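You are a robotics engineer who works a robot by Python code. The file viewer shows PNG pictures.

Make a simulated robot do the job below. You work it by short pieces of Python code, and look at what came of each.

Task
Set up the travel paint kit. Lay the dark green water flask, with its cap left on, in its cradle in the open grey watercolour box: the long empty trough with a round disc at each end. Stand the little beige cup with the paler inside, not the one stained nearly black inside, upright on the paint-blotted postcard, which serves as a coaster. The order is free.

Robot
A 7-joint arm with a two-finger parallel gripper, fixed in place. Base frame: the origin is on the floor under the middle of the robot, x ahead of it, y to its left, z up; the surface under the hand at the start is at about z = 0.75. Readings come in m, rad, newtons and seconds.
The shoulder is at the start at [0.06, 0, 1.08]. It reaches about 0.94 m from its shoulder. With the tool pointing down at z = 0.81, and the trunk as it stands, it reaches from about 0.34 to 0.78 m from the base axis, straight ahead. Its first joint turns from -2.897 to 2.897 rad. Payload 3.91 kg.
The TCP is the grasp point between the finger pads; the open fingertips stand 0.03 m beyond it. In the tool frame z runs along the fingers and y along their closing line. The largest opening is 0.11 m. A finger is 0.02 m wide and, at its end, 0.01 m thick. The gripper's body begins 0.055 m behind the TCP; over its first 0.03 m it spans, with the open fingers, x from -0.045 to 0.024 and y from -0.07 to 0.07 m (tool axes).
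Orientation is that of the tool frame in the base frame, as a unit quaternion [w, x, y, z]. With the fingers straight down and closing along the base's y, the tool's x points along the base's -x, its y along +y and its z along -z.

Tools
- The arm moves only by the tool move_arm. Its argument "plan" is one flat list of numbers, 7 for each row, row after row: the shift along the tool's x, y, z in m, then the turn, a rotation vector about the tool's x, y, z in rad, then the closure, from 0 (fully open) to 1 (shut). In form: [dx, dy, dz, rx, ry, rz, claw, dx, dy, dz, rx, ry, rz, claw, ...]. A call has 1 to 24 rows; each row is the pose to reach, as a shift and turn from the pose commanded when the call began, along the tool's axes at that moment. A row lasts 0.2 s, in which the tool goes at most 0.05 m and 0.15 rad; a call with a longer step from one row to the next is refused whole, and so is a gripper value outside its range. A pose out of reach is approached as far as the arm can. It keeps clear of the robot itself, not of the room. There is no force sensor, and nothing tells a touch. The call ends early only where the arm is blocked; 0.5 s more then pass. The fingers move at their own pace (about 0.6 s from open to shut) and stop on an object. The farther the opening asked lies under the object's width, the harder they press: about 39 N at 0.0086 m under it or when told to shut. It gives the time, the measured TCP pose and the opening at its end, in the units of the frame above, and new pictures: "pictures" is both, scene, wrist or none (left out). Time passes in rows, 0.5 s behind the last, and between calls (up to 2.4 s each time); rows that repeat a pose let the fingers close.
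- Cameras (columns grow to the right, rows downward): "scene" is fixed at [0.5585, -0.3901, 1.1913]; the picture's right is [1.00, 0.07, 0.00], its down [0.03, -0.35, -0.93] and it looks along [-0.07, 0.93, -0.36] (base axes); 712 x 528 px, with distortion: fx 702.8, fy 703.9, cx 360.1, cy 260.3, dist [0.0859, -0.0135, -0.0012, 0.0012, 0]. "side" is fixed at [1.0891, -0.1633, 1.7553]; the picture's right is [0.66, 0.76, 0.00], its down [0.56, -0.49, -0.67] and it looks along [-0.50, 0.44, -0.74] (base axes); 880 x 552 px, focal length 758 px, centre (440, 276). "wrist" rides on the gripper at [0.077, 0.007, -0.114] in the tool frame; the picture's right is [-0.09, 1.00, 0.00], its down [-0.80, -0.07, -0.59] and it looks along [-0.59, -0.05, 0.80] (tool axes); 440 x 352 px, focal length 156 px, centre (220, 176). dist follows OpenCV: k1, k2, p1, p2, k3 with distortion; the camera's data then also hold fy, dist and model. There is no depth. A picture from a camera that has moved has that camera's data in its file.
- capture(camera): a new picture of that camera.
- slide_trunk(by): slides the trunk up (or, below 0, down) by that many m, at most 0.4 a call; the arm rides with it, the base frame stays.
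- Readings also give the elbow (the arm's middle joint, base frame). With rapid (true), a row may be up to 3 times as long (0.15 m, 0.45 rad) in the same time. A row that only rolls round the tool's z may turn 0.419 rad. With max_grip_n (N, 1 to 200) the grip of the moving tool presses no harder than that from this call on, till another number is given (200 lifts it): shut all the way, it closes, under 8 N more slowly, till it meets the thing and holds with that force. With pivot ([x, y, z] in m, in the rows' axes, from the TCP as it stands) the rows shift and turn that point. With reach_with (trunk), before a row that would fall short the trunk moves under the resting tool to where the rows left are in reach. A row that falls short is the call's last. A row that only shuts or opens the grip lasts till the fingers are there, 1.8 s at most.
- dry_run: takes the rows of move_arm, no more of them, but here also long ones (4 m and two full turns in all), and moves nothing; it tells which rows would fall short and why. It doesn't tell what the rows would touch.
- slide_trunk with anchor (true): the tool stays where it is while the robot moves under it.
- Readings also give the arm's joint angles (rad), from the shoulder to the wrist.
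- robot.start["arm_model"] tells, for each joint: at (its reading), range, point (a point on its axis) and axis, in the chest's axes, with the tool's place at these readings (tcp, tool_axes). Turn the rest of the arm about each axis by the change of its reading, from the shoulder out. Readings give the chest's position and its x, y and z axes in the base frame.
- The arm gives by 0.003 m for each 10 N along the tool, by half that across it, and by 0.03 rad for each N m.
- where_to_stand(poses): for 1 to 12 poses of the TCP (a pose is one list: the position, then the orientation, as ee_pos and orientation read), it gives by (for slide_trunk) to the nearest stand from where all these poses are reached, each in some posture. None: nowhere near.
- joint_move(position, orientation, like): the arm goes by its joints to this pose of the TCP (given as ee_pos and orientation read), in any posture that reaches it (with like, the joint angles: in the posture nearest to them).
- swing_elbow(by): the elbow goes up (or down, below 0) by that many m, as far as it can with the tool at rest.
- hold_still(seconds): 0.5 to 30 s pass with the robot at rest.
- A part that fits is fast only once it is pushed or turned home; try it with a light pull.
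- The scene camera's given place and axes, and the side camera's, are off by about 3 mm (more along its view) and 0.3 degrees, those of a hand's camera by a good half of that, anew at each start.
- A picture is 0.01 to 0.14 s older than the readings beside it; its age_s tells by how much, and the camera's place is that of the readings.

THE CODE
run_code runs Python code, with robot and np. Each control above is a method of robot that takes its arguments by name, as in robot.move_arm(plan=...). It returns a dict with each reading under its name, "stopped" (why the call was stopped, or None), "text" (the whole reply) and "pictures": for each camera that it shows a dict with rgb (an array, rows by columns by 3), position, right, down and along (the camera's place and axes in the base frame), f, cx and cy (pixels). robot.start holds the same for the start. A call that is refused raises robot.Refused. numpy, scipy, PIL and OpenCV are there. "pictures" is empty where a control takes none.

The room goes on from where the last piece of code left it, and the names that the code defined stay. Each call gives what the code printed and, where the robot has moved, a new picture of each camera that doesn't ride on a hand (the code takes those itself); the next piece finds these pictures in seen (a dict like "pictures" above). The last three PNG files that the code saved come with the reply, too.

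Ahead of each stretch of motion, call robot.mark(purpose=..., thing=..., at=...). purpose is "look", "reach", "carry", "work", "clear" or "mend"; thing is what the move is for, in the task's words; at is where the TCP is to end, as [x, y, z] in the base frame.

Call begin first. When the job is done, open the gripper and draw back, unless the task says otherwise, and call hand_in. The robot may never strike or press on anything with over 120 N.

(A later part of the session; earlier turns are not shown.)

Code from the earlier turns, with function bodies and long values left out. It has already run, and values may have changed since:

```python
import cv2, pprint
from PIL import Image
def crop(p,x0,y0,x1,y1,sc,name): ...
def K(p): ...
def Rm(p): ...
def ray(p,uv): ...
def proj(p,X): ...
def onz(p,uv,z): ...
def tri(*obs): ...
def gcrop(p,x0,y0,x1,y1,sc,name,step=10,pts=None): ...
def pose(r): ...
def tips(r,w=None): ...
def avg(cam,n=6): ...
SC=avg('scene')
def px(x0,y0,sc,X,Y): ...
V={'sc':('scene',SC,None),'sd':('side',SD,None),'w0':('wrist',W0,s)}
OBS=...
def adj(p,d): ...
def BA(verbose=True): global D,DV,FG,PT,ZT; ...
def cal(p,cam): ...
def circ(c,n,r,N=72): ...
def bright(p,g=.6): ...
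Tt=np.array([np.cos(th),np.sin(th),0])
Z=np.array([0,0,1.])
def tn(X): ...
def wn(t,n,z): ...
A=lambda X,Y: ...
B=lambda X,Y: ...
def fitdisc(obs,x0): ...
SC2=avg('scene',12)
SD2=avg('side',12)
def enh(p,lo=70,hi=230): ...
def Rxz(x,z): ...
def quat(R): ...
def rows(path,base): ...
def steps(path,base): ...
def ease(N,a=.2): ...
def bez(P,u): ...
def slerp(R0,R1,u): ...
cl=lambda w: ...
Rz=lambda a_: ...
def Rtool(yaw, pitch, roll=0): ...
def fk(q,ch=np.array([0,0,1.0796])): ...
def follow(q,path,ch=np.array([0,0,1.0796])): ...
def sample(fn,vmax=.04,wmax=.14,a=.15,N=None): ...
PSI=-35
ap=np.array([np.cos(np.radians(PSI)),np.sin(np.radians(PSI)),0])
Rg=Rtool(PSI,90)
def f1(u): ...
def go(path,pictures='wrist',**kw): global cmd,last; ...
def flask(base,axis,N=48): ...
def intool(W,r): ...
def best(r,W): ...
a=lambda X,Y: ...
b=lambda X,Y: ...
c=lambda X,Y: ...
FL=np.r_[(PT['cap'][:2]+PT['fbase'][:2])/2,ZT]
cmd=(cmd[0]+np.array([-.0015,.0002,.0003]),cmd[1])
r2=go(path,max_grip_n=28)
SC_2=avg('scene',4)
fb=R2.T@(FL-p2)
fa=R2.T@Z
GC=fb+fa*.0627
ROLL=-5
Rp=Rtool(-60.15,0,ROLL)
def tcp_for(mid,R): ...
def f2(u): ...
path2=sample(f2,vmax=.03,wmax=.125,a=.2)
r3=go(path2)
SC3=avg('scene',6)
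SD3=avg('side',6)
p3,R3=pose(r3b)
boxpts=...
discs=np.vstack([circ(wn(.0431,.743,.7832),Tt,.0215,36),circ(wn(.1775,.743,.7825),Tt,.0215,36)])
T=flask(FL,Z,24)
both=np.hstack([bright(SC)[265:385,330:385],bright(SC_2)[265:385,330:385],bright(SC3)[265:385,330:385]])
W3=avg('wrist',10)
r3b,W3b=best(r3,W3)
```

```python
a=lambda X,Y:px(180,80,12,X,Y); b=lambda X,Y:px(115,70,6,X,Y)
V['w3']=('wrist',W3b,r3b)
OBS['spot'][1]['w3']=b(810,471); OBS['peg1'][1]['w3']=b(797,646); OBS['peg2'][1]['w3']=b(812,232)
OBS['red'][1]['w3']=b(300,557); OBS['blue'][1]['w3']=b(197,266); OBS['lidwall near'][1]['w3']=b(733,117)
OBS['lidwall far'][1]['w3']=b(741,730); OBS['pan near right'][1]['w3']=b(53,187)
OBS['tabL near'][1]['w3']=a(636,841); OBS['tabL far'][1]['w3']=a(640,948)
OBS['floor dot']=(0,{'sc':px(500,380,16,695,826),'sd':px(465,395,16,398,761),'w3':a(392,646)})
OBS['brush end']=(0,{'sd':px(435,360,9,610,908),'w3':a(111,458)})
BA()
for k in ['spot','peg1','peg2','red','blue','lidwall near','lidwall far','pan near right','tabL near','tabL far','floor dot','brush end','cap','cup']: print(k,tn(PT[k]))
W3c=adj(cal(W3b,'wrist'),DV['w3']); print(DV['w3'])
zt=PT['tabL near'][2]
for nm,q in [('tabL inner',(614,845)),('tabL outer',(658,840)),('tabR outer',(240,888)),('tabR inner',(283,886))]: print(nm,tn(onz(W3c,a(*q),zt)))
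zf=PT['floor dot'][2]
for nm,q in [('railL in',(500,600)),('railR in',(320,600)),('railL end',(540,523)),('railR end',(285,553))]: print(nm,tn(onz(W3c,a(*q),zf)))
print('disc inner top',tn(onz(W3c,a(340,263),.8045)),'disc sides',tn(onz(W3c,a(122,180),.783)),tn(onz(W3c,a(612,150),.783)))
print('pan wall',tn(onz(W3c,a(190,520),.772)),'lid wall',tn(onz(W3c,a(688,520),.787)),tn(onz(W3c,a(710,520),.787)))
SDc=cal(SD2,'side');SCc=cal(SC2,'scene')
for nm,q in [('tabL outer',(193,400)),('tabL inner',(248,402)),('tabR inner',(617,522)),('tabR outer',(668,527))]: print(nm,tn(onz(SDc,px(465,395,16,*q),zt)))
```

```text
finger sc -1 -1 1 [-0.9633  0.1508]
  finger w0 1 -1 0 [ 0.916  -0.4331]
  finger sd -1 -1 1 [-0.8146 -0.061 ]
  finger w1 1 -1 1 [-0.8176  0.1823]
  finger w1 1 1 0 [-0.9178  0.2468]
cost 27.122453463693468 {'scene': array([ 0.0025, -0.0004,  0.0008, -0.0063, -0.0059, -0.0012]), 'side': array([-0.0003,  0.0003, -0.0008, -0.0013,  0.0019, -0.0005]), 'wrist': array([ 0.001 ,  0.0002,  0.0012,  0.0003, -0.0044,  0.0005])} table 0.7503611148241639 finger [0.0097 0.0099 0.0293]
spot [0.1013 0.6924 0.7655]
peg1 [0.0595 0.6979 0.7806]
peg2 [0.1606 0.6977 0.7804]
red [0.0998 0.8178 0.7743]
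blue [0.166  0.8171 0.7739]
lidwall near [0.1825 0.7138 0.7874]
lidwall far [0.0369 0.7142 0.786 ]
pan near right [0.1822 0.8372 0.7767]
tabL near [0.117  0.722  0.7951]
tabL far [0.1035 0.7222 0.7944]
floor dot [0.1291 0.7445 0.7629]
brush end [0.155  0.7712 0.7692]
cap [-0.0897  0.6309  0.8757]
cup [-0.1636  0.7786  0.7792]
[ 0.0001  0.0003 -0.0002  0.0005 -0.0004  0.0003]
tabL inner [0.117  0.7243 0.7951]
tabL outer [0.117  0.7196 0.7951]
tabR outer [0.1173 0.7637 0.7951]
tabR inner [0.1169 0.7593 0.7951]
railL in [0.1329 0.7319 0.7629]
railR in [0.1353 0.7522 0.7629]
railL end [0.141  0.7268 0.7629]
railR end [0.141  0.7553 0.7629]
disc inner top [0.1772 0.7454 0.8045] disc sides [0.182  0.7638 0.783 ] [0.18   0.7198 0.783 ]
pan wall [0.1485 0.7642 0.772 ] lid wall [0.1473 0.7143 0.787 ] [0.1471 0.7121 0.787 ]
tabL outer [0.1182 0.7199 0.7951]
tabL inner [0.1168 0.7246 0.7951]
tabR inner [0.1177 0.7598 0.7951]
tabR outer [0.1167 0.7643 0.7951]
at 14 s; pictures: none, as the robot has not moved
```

```python
def boxp(x,y,z,n=7): return np.array(np.meshgrid(np.linspace(*x,n),np.linspace(*y,n*2),np.linspace(*z,n))).reshape(3,-1).T
def hand(w):
    return np.vstack([boxp((-.01,.01),(w/2,w/2+.014),(-.055,.03),5),boxp((-.01,.01),(-w/2-.014,-w/2),(-.055,.03),5),boxp((-.026,.026),(-.07,.07),(-.11,-.055)),boxp((-.047,-.02),(-.02,.02),(-.11,-.06),4),boxp((-.045,.045),(-.045,.045),(-.25,-.11)),boxp((.05,.105),(-.015,.03),(-.145,-.105),4)])
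def clr(path,c,r,ztop):
    out=[]
    for p,R,k in path:
        H=p+hand(.11*(1-k))@R.T; dr=np.maximum(np.hypot(H[:,0]-c[0],H[:,1]-c[1])-r,0); dz=np.maximum(H[:,2]-ztop,0); out.append(np.hypot(dr,dz).min())
    return np.array(out)
FL=np.array([.5037,.3918,ZT])
cmd=(cmd[0]+(r3b['ee_pos']-cmd[0])*.5,cmd[1])
pg=FL+.0855*Z-.0225*ap
c0=cmd
def f3(u):
    v=np.clip(u/.86,0,1); v=v*v*(3-2*v)*.5+.5*v
    R=Rtool(-60.15+(PSI+60.15)*v,90*v,ROLL*(1-v)**3)
    return bez([c0[0],c0[0]+[-.03,.01,.10],[.56,.35,.98],pg-.035*ap+.10*Z,pg-.02*ap+.02*Z,pg],u),R,cl(.075)
path3=sample(f3,vmax=.035,wmax=.135,a=.2); print(len(path3),steps(path3,cmd).max(0))
print(clr(path3,FL,.0195,.876).round(3)); print(clr(path3,PT['dark'],.024,.78).round(3))
print(np.array([p for p,_,_ in path3]))
print(robot.dry_run(plan=rows(path3,cmd))['text'])
```

```text
20 [0.0255 0.1126]
[0.184 0.179 0.17  0.156 0.14  0.124 0.11  0.097 0.087 0.078 0.065 0.054
 0.044 0.033 0.023 0.017 0.017 0.018 0.018 0.019]
[0.312 0.309 0.303 0.293 0.282 0.269 0.256 0.242 0.225 0.206 0.187 0.168
 0.149 0.129 0.108 0.087 0.064 0.04  0.023 0.016]
[[0.709  0.2564 0.8646]
 [0.7027 0.2593 0.8785]
 [0.6914 0.2654 0.8957]
 [0.6749 0.2752 0.9126]
 [0.6569 0.2866 0.9251]
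 [0.6384 0.2986 0.9339]
 [0.6198 0.3109 0.9397]
 [0.6014 0.3233 0.9429]
 [0.5834 0.3356 0.9438]
 [0.5659 0.3476 0.9425]
 [0.5492 0.3592 0.9394]
 [0.5333 0.3703 0.9342]
 [0.5186 0.3807 0.9271]
 [0.5052 0.3901 0.9179]
 [0.4936 0.3984 0.9065]
 [0.4843 0.405  0.8925]
 [0.4784 0.4093 0.876 ]
 [0.4772 0.4103 0.8602]
 [0.4809 0.4078 0.8435]
 [0.4853 0.4047 0.8359]]
every row is in reach
at 14 s; pictures: scene, side
```

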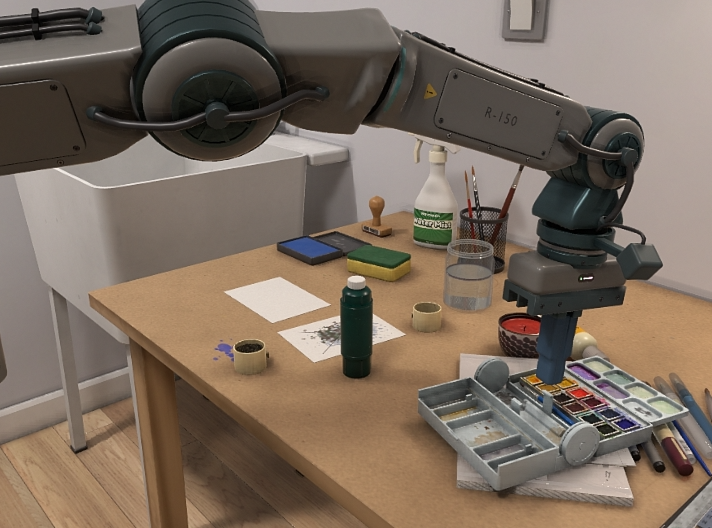

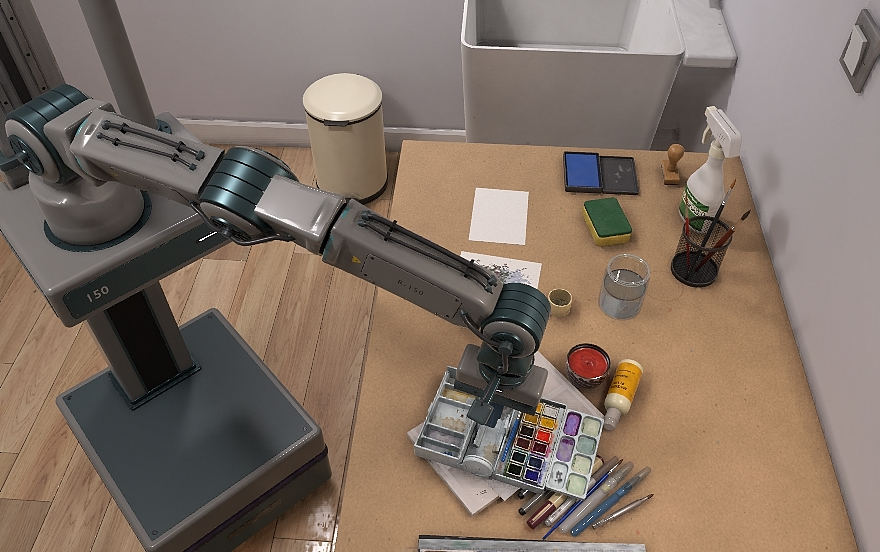

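```python
robot.mark(purpose='mend',thing='dark green water flask',at=[float(v) for v in pg])
r4=go(path3,max_grip_n=200)
W4=avg('wrist',4);SC4=avg('scene',4);SD4=avg('side',4)
r4b,W4b=best(r4,W4); T=np.vstack([tips(r4b),flask(FL,Z,24)])
p4,R4=pose(r4b); print('flask in tool',R4.T@(FL+.0855*Z-p4), 'err',p4-cmd[0])
gcrop(bright(SC4),300,265,400,385,8,'a.png',pts=proj(cal(SC4,'scene'),T))
gcrop(bright(SD4),425,245,505,335,10,'b.png',pts=proj(cal(SD4,'side'),T))
gcrop(bright(W4,.8),150,90,290,205,7,'c.png',pts=proj(cal(W4b,'wrist'),T))
```

```text
clock: 18.0
ee_pos: [0.4871, 0.4052, 0.8347]
orientation: [0.213, 0.675, -0.214, 0.674]
width: 0.0751
joint angles: [-1.201, 1.367, -0.145, 1.272, -1.316, 1.55, -0.522]
elbow: [0.2036, 0.3517, 1.1194]
joints allow a turn about the tool's z of: [4.189, -2.443]
trunk travel left (down, up): [-0.525, 0.085]
chest position: [-0.0003, 0.0003, 1.0797]
chest axes: [[1.0, -0.0001, -0.0001], [0.0001, 1.0, -0.0003], [0.0001, 0.0003, 1.0]]
stopped None err [ 0.0018  0.0005 -0.0012] [ 0.0018  0.0009 -0.0022]
sources [0.0002 0.0001 0.0002] [-0.0008 -0.0002  0.0002] [ 0.0006  0.0001 -0.0003]
flask in tool [0.0014 0.0012 0.0214] err [ 0.0016  0.0004 -0.0014]
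at 18 s; pictures: scene, side, a.png, b.png, c.png
```

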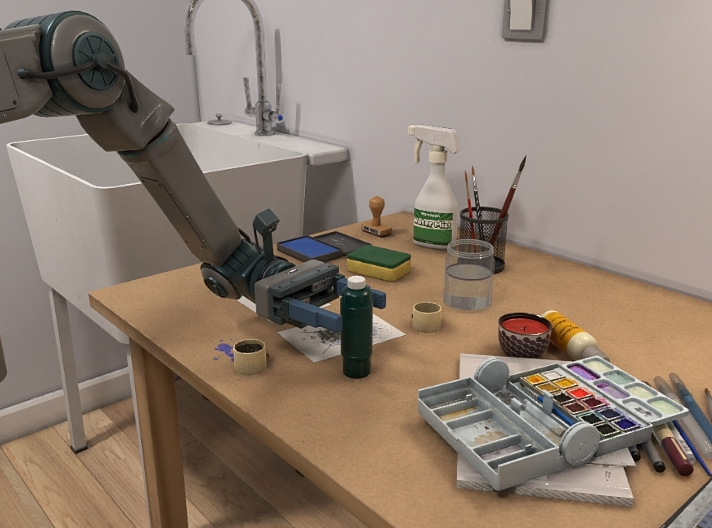

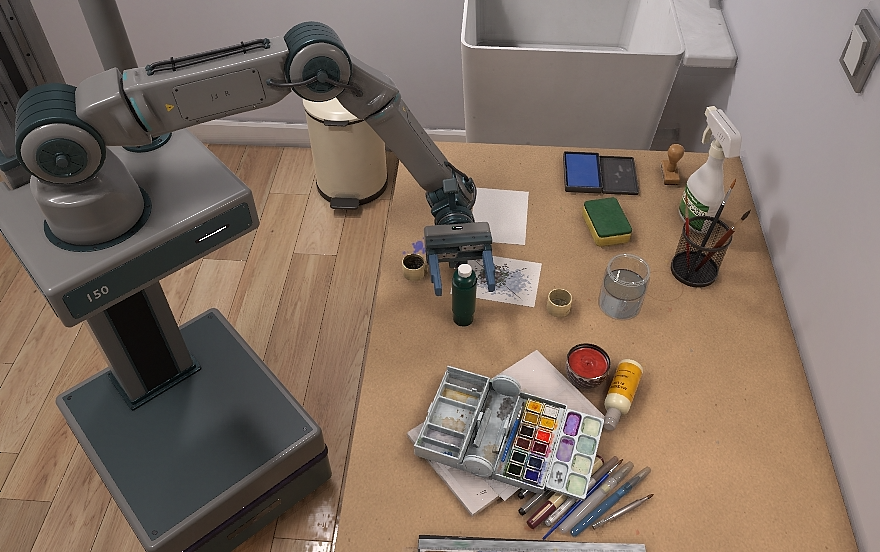

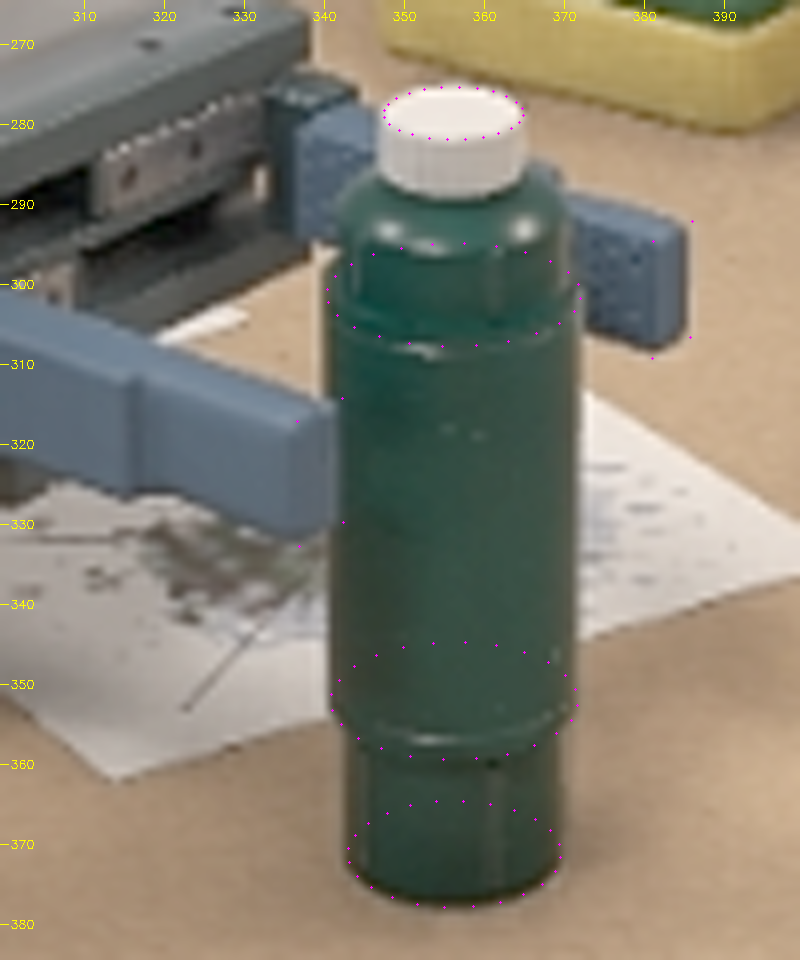

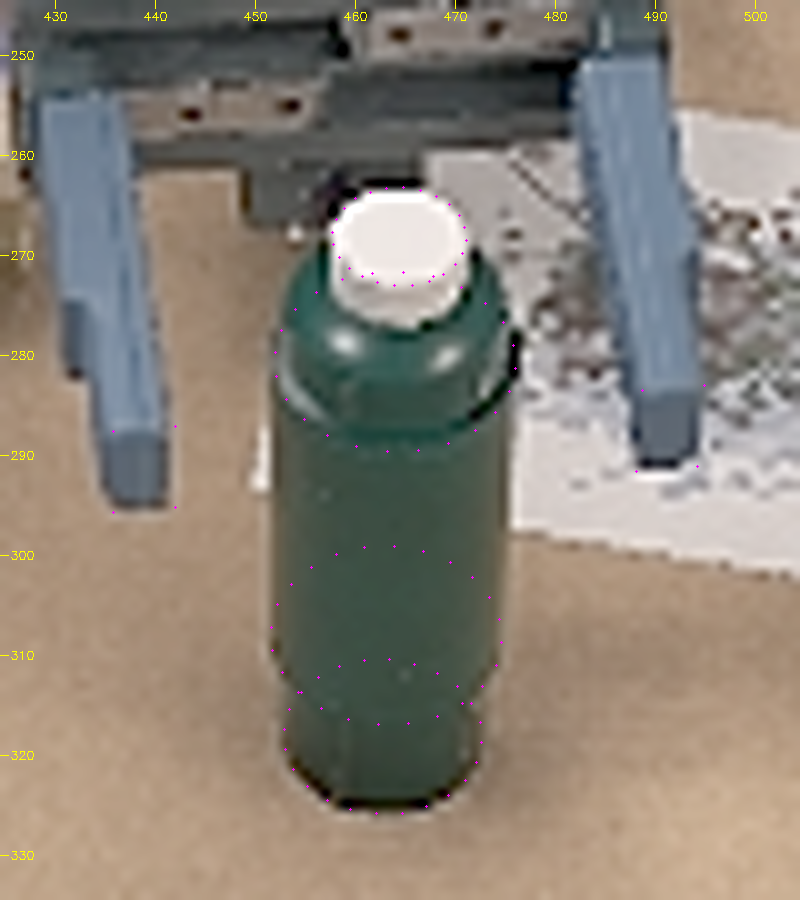

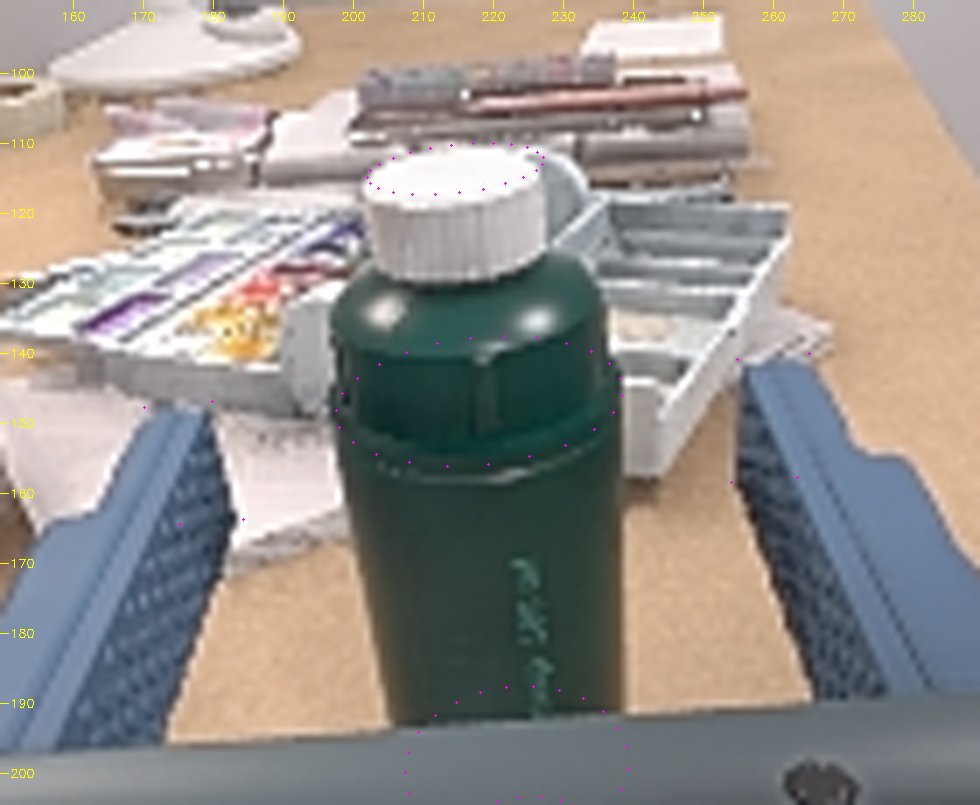

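```python
robot.mark(purpose='mend',thing='dark green water flask',at=[float(v) for v in pg+.025*Z])
path=[(pg,Rg,1),(pg,Rg,1)]+[(pg+h*Z,Rg,1) for h in (.005,.015,.025)]
r5=go(path)
W5=avg('wrist',4);SC5=avg('scene',4);SD5=avg('side',4)
r5b,W5b=best(r5,W5); p5,R5=pose(r5b)
fb=R4.T@(FL-p4); fb[1]=0; fa=R4.T@Z
T=np.vstack([tips(r5b),flask(p5+R5@fb,R5@fa,24)])
gcrop(bright(SC5),300,245,400,385,7,'a.png',pts=proj(cal(SC5,'scene'),T))
gcrop(bright(SD5),425,235,505,335,10,'b.png',pts=proj(cal(SD5,'side'),T))
gcrop(bright(W5,.8),150,90,290,205,7,'c.png',pts=proj(cal(W5b,'wrist'),T))
```

```text
clock: 19.6
ee_pos: [0.484, 0.4035, 0.8595]
orientation: [0.213, 0.675, -0.215, 0.672]
width: 0.0381
joint angles: [-1.208, 1.302, -0.15, 1.33, -1.316, 1.546, -0.529]
elbow: [0.2025, 0.3511, 1.1442]
joints allow a turn about the tool's z of: [4.363, -2.443]
trunk travel left (down, up): [-0.525, 0.085]
chest position: [-0.0003, 0.0002, 1.0797]
chest axes: [[1.0, 0.0, -0.0001], [0.0, 1.0, -0.0003], [0.0001, 0.0003, 1.0]]
stopped None err [-0.0013 -0.0012 -0.0014] [ 0.004   0.0032 -0.0044]
sources [-0.0006 -0.0002  0.    ] [-0.0001  0.0003  0.0009] [ 0.0005 -0.0001 -0.0008]
at 20 s; pictures: scene, side, a.png, b.png, c.png
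```

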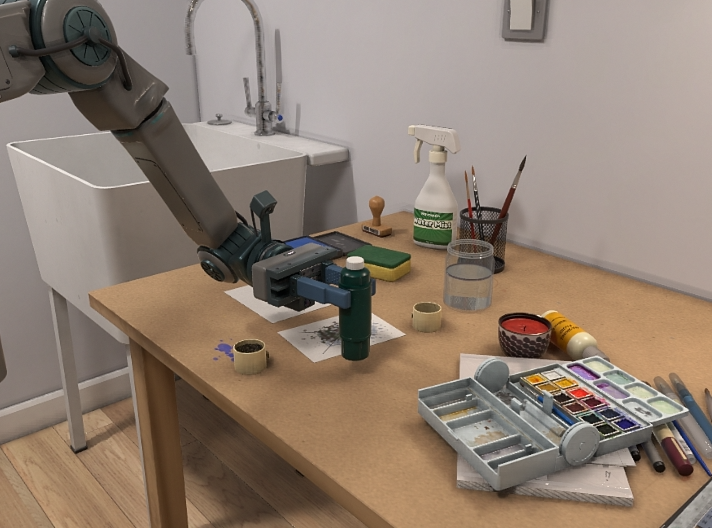

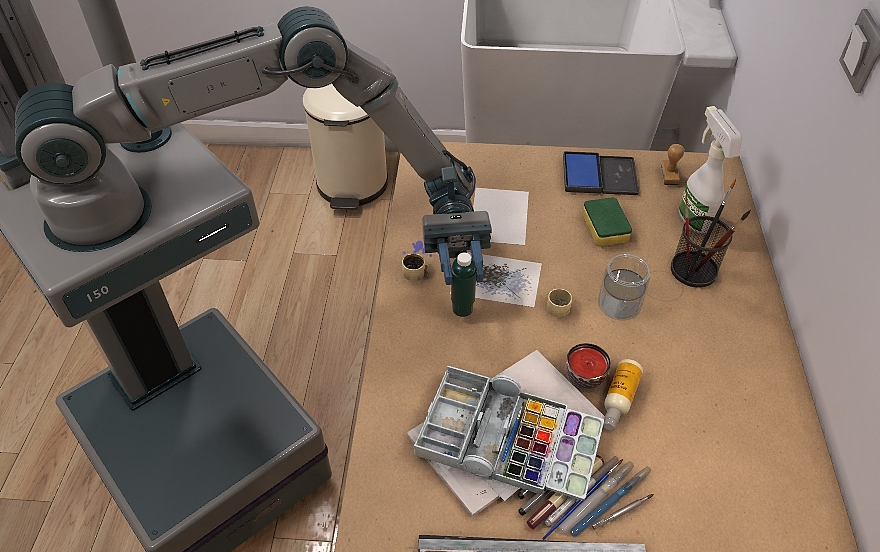

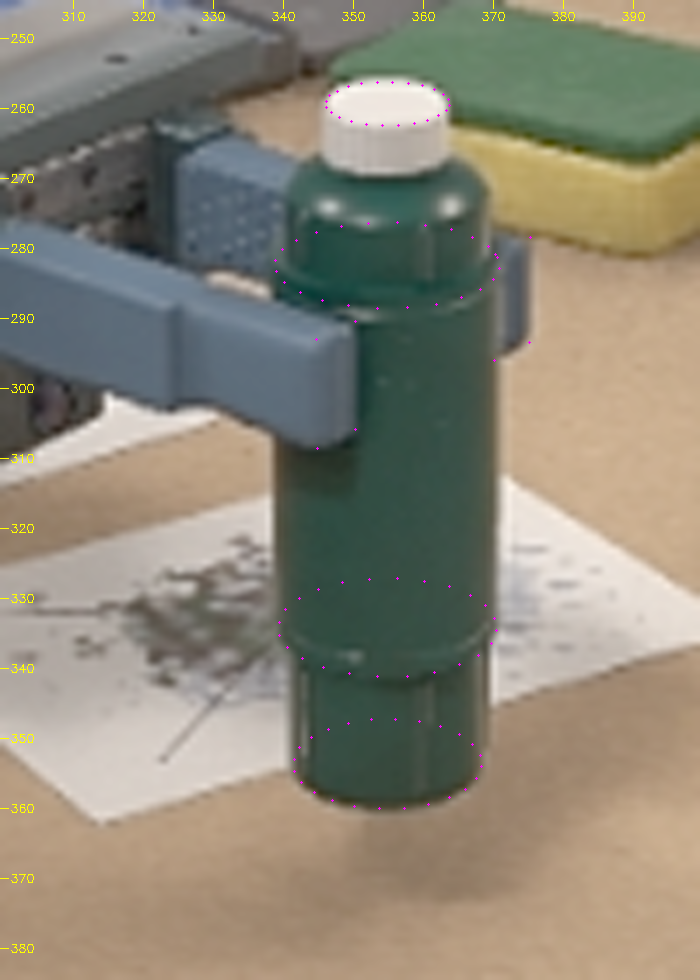

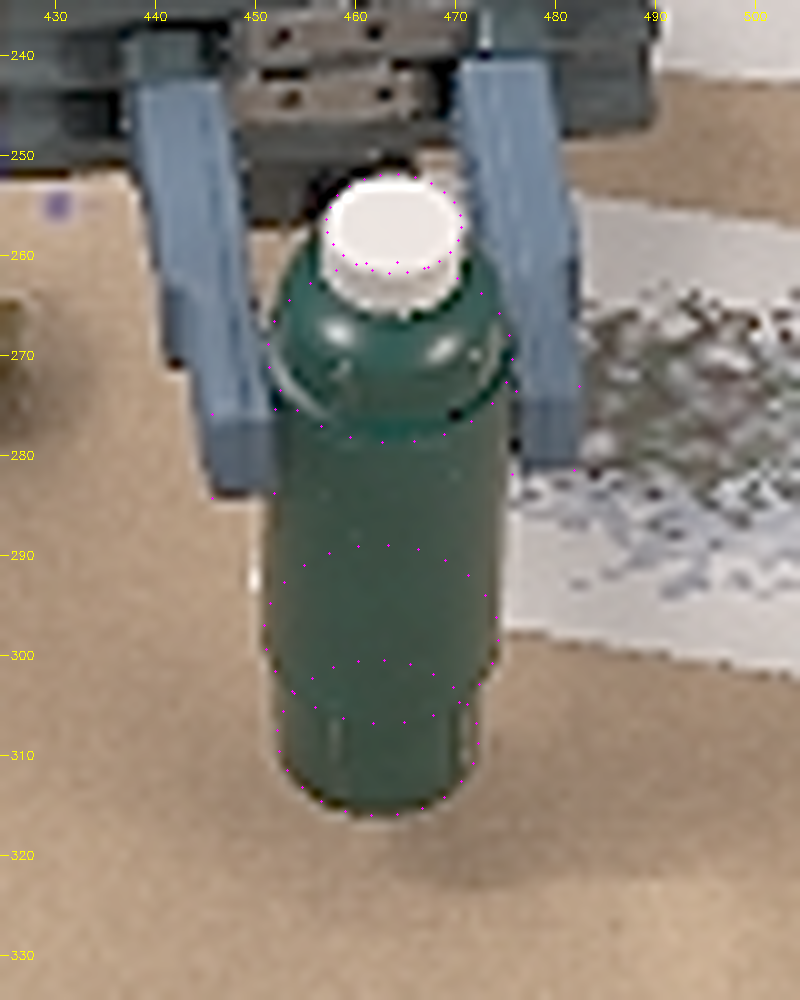

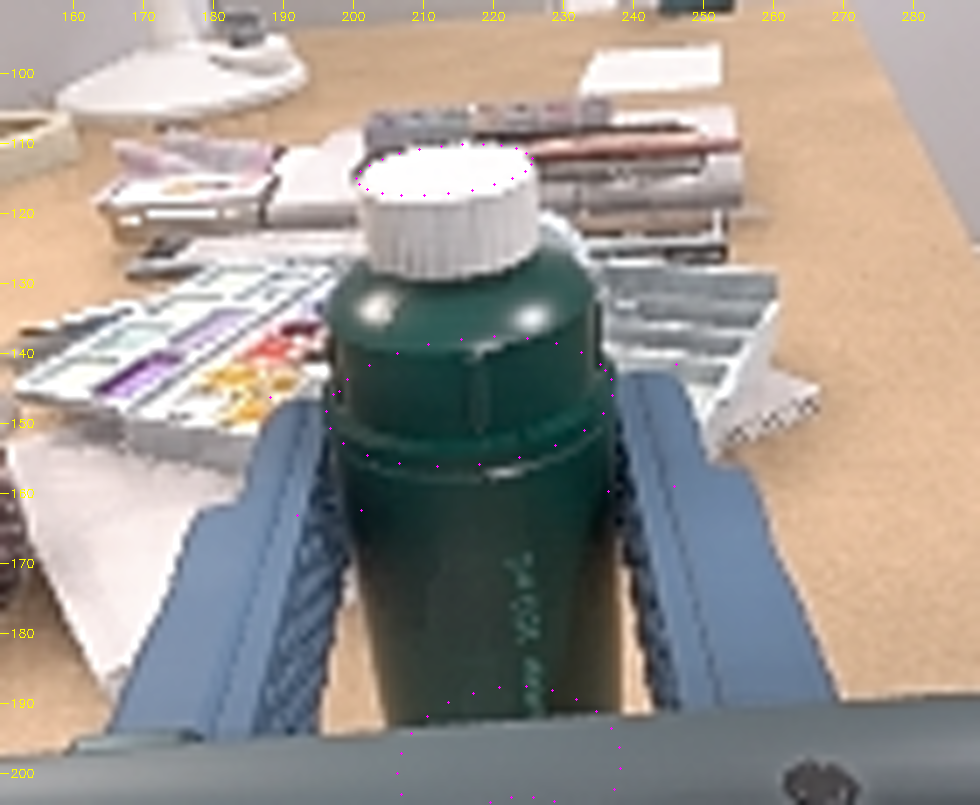

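```python
fb=fb+np.array([-.0003,0,-.0003])
GC=fb+fa*.0627; GC[1]=0; print(fb,fa,GC)
NC=.742
phov=tcp_for(wn(.1102,NC,.832),Rp)
c0=cmd
g0=c0[0]+c0[1]@[0,0,GC[2]]; g1=phov+Rp@[0,0,GC[2]]
def f2(u):
    v=np.clip((u-.03)/.88,0,1); v=v*v*(3-2*v)*.5+.5*v
    R=Rtool(PSI+(-60.15-PSI)*v,90*(1-v),ROLL*v**3)
    g=bez([g0,g0+[.005,-.004,.075],(g0+g1)/2+[-.02,-.02,.075],g1+[-.01,0,.085],g1],u)
    return g-R@[0,0,GC[2]],R,1
path2=sample(f2,vmax=.028,wmax=.115,a=.22); print(len(path2),steps(path2,cmd).max(0))
low=np.array([(lambda fl:fl[fl[:,2].argmin()])(flask(p+R@fb,R@fa)) for p,R,_ in path2]); print(low[::2])
assert len(path2)<=24 and low[low[:,0]>.55][:-2,2].min()>.825
robot.mark(purpose='carry',thing='dark green water flask',at=[float(v) for v in tcp_for(wn(.1102,NC,.794),Rp)])
r6=go(path2)
def look(r,tag=''):
    W=avg('wrist',4);S1=avg('scene',6);S2=avg('side',6)
    rb,Wb=best(r,W); p,R=pose(rb)
    print('mid',tn(p+R@GC),'axis',tn(R@fa),'err',tn(p-cmd[0]))
    T=np.vstack([tips(rb),flask(p+R@fb,R@fa,24),boxpts,discs])
    gcrop(bright(S1,.7),455,310,625,480,6,'a.png',pts=proj(cal(S1,'scene'),T))
    gcrop(bright(S2,.7),440,370,540,490,8,'b.png',pts=proj(cal(S2,'side'),T))
    gcrop(bright(W,.8),155,70,285,205,8,'c.png',pts=proj(cal(Wb,'wrist'),T))
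    return rb,Wb,S1,S2
r6b,W6,SC6,SD6=look(r6)
```

```text
[-0.0844  0.      0.0212] [ 1.     -0.0006 -0.0013] [-0.0217  0.      0.0211]
24 [0.0175 0.0919]
[[0.4952 0.4066 0.783 ]
 [0.5177 0.3814 0.7998]
 [0.5208 0.3757 0.816 ]
 [0.528  0.3686 0.827 ]
 [0.5391 0.3629 0.8353]
 [0.5526 0.3572 0.8425]
 [0.5701 0.3527 0.8489]
 [0.5884 0.3465 0.8544]
 [0.6106 0.3412 0.8576]
 [0.6347 0.3354 0.8561]
 [0.6694 0.3072 0.8428]
 [0.679  0.3044 0.8191]]
clock: 24.9
ee_pos: [0.7113, 0.2551, 0.8518]
orientation: [0.037, 0.865, -0.5, -0.022]
width: 0.0381
joint angles: [-0.255, 1.326, 0.419, 0.63, -0.429, 1.325, -1.581]
elbow: [0.4207, 0.1124, 1.1394]
joints allow a turn about the tool's z of: [4.887, -1.571]
trunk travel left (down, up): [-0.525, 0.085]
chest position: [-0.0003, 0.0002, 1.0797]
chest axes: [[1.0, 0.0, -0.0001], [0.0, 1.0, -0.0003], [0.0001, 0.0003, 1.0]]
stopped None err [ 0.0005 -0.0007 -0.0012] [ 0.0015 -0.0005  0.0015]
sources [-0.      0.0003 -0.0001] [-0.0004  0.0003  0.0005] [ 0.0004 -0.0004 -0.0003]
mid [0.1113 0.7419 0.8309] axis [ 1.      0.0015 -0.0001] err [ 0.0011 -0.0001 -0.0011]
at 25 s; pictures: scene, side, a.png, b.png, c.png
```

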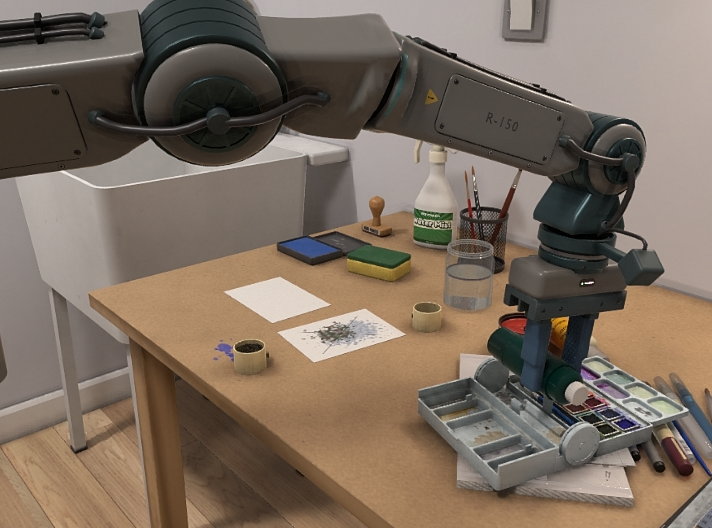

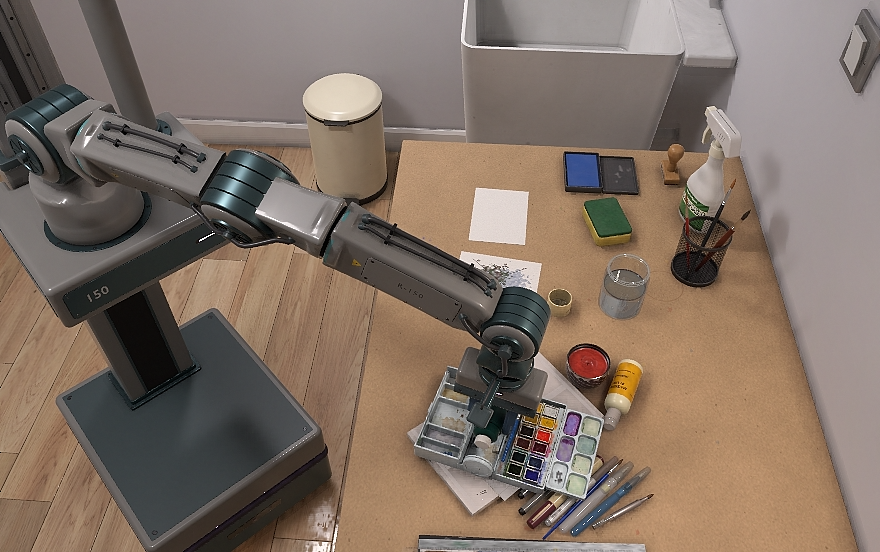

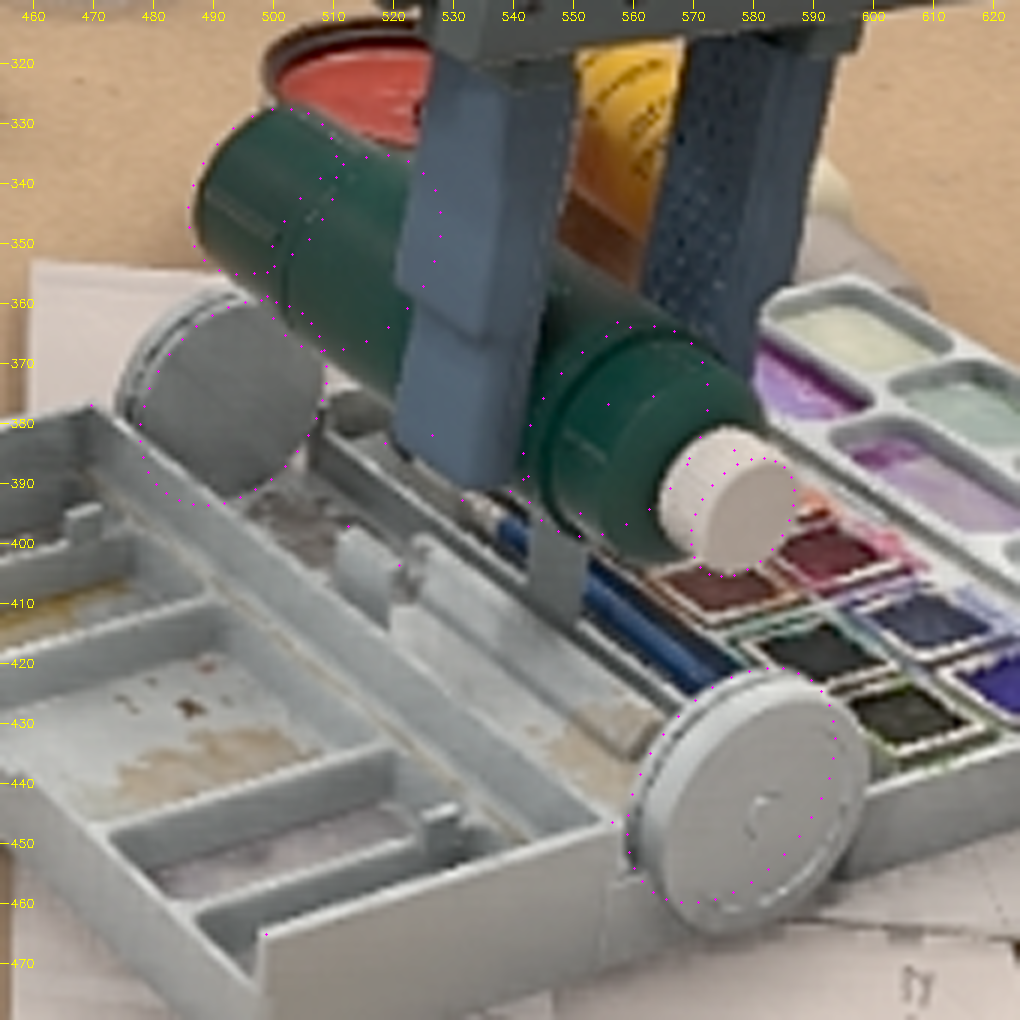

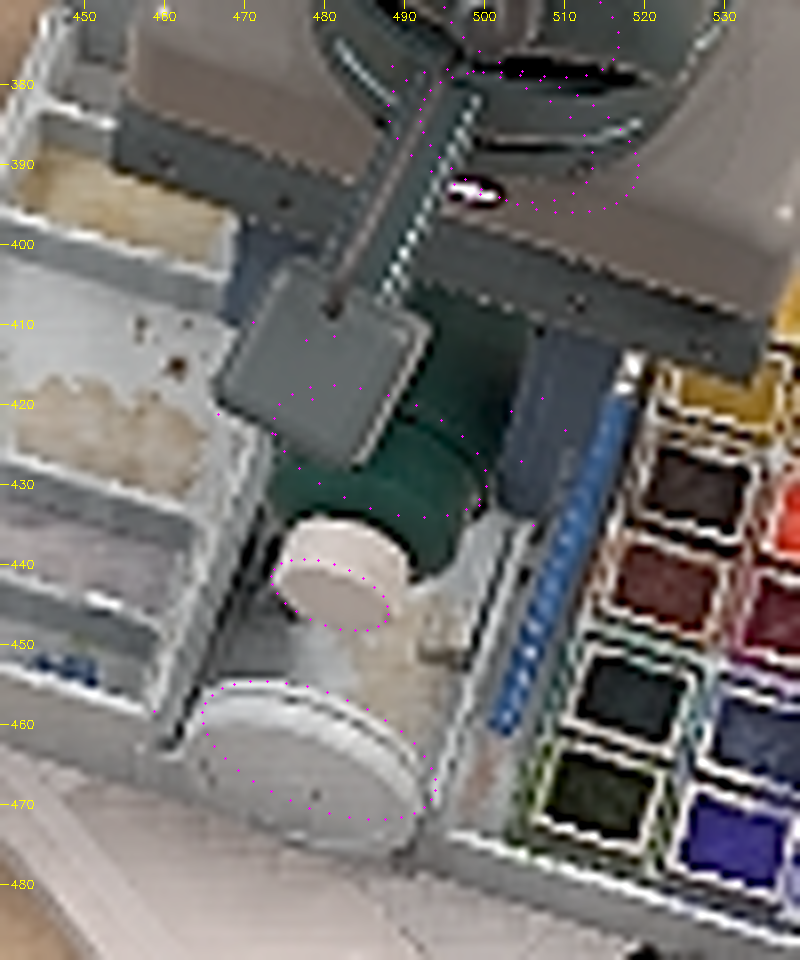

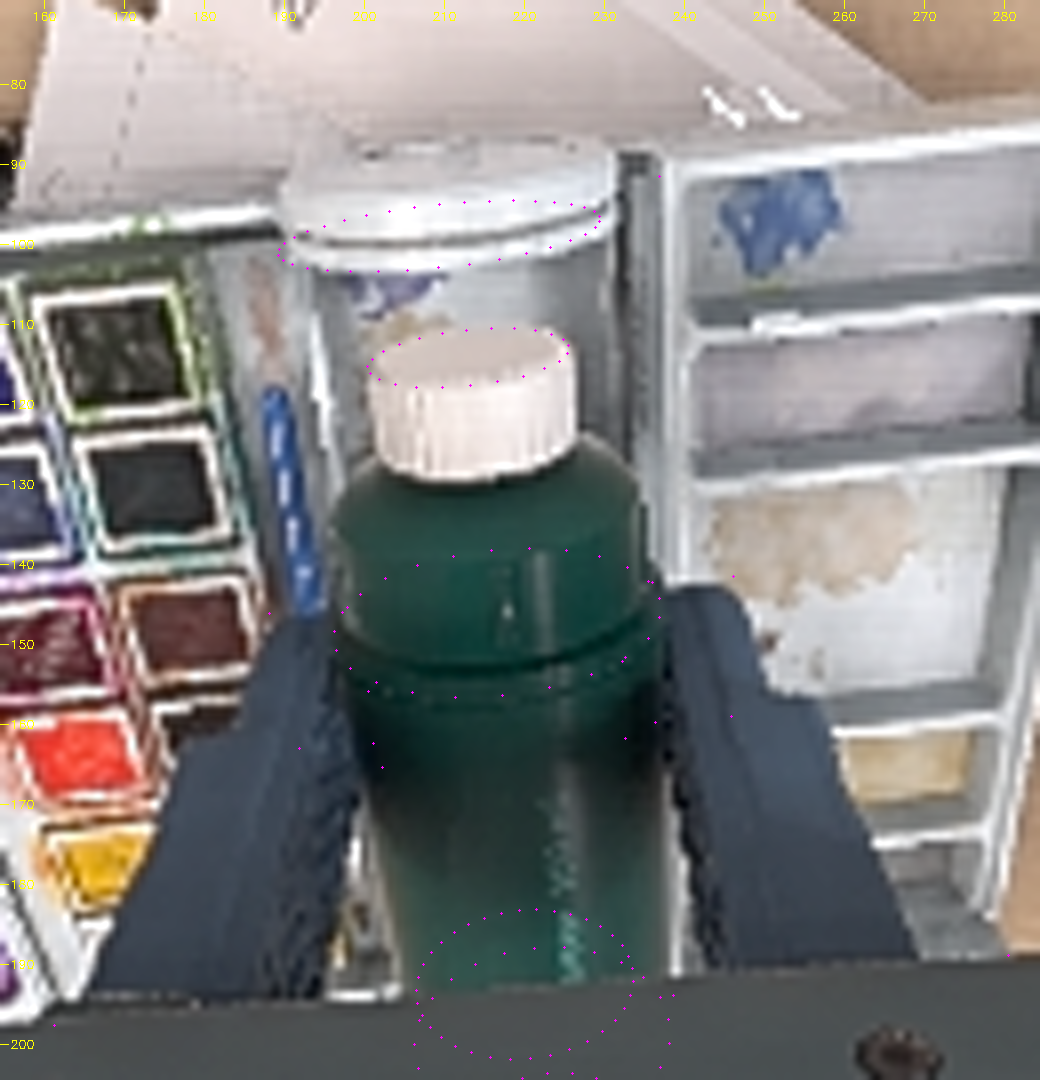

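```python
pA=tcp_for(wn(.1095,NC,.7962),Rp); c0=cmd
path=[(c0[0]+(pA-c0[0])*u,Rp,1) for u in (.12,.33,.54,.7,.82,.92,1)]
robot.mark(purpose='carry',thing='dark green water flask',at=[float(v) for v in pA])
r7=go(path)
r7b,W7,SC7,SD7=look(r7)
```

```text
clock: 26.6
ee_pos: [0.709, 0.2558, 0.8178]
orientation: [0.038, 0.864, -0.501, -0.024]
width: 0.038
joint angles: [-0.262, 1.382, 0.412, 0.611, -0.431, 1.29, -1.581]
elbow: [0.4216, 0.1129, 1.1162]
joints allow a turn about the tool's z of: [4.887, -1.571]
trunk travel left (down, up): [-0.525, 0.085]
chest position: [-0.0004, 0.0, 1.0798]
chest axes: [[1.0, 0.0, 0.0001], [0.0, 1.0, -0.0001], [-0.0001, 0.0001, 1.0]]
stopped None err [-0.0015 -0.0007  0.0006] [ 0.0017  0.004  -0.0013]
sources [-0.0005 -0.0001 -0.0001] [-0.0006  0.0002  0.0002] [ 0.0009 -0.0001 -0.0002]
mid [0.1094 0.7409 0.7969] axis [ 1.     -0.0006 -0.0026] err [-0.     -0.0011  0.0006]
at 27 s; pictures: scene, side, a.png, b.png, c.png
```

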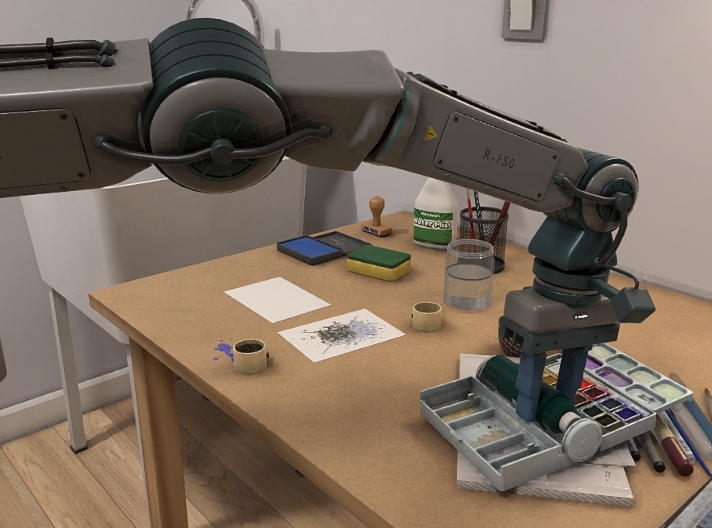

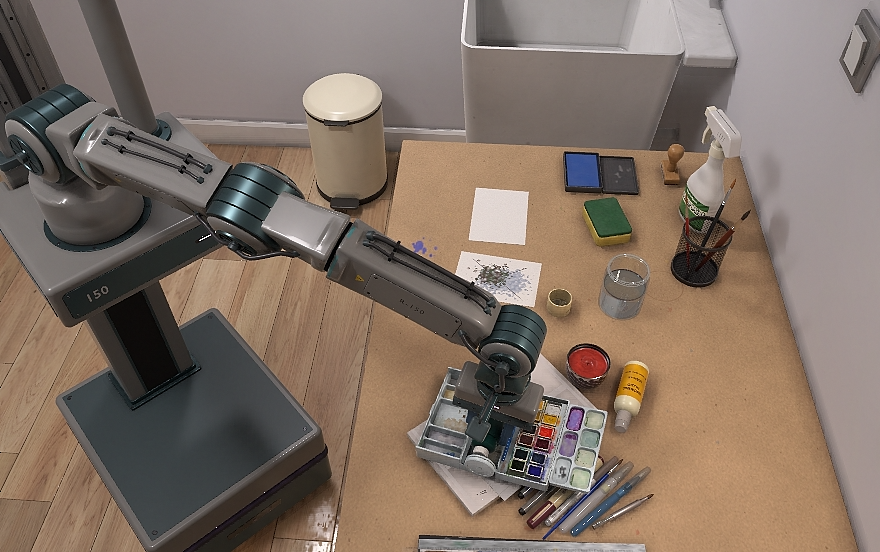

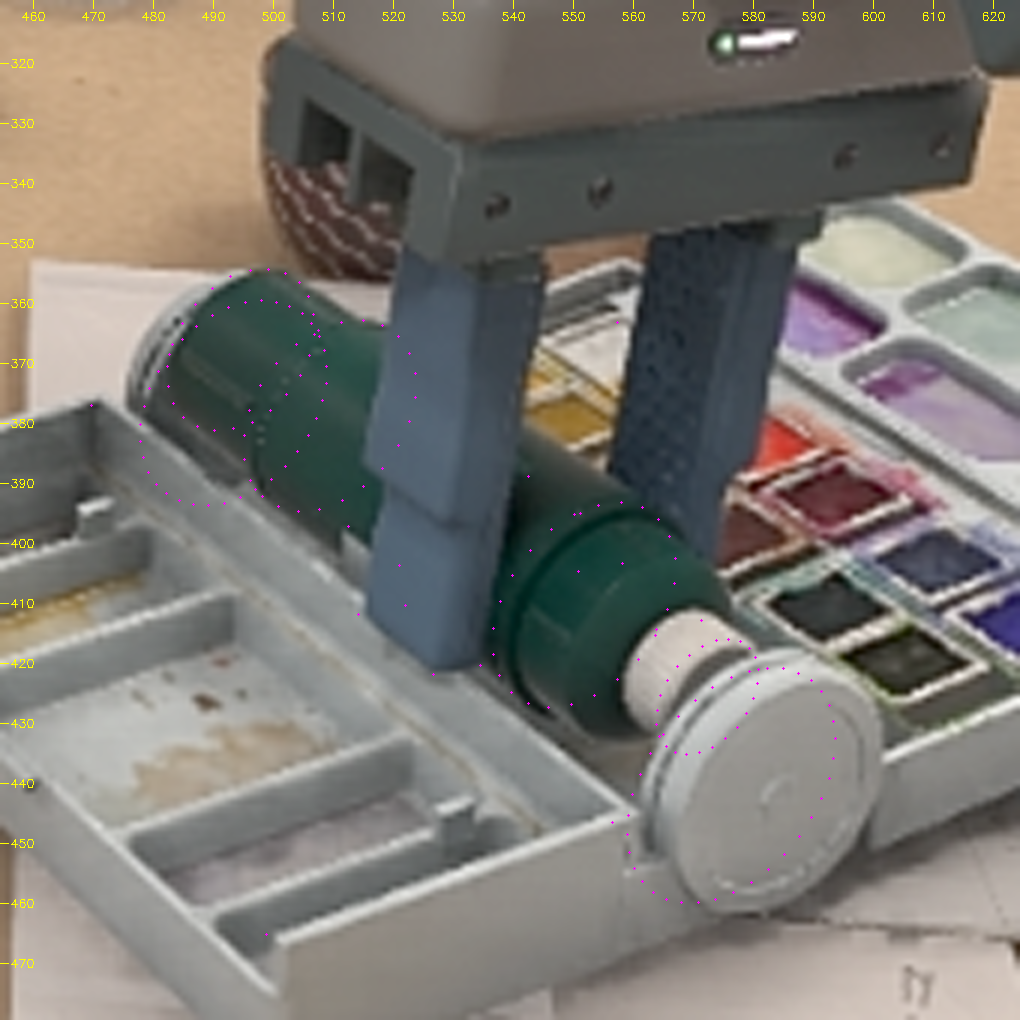

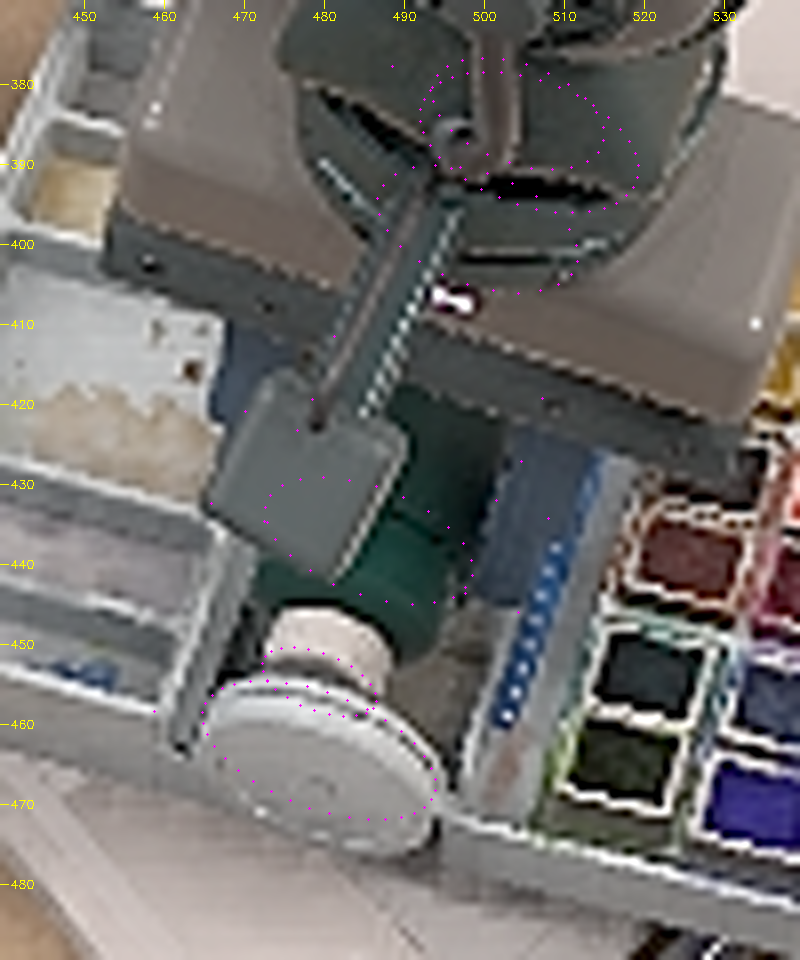

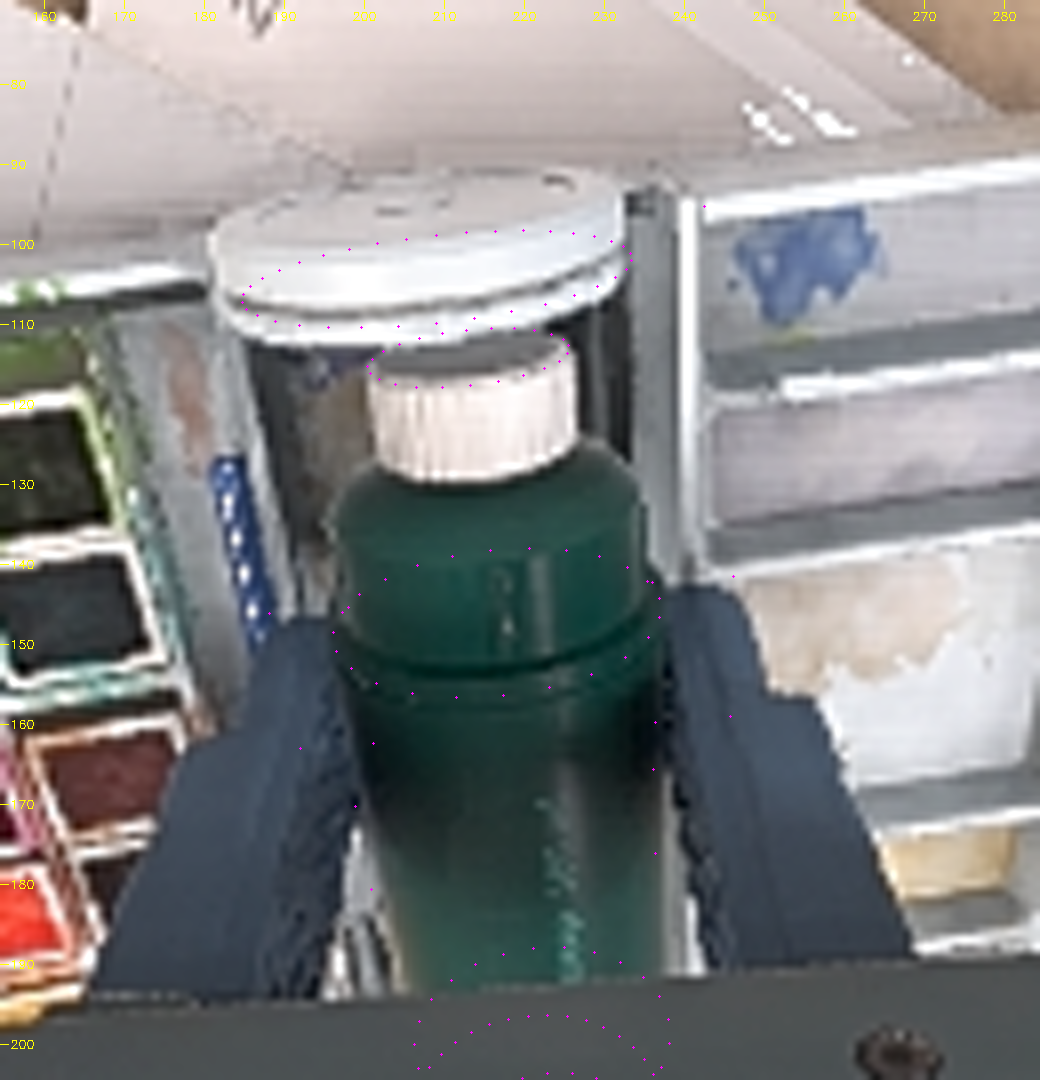

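```python
Image.fromarray(np.vstack([cv2.resize(bright(p,.8)[300:510,405:712],None,fx=3.6,fy=3.6,interpolation=cv2.INTER_CUBIC) for p in (SC2,SC7)])).save('a.png')
Image.fromarray(np.hstack([cv2.resize(bright(p,.8)[335:530,400:665],None,fx=3,fy=3,interpolation=cv2.INTER_CUBIC) for p in (SD2,SD7)])).save('b.png')
Image.fromarray(np.vstack([cv2.resize(p['rgb'][0:215,0:440],None,fx=3,fy=3,interpolation=cv2.INTER_CUBIC) for p in (W6,W7)])).save('c.png')
```

```text
at 27 s; pictures: a.png, b.png, c.png
```

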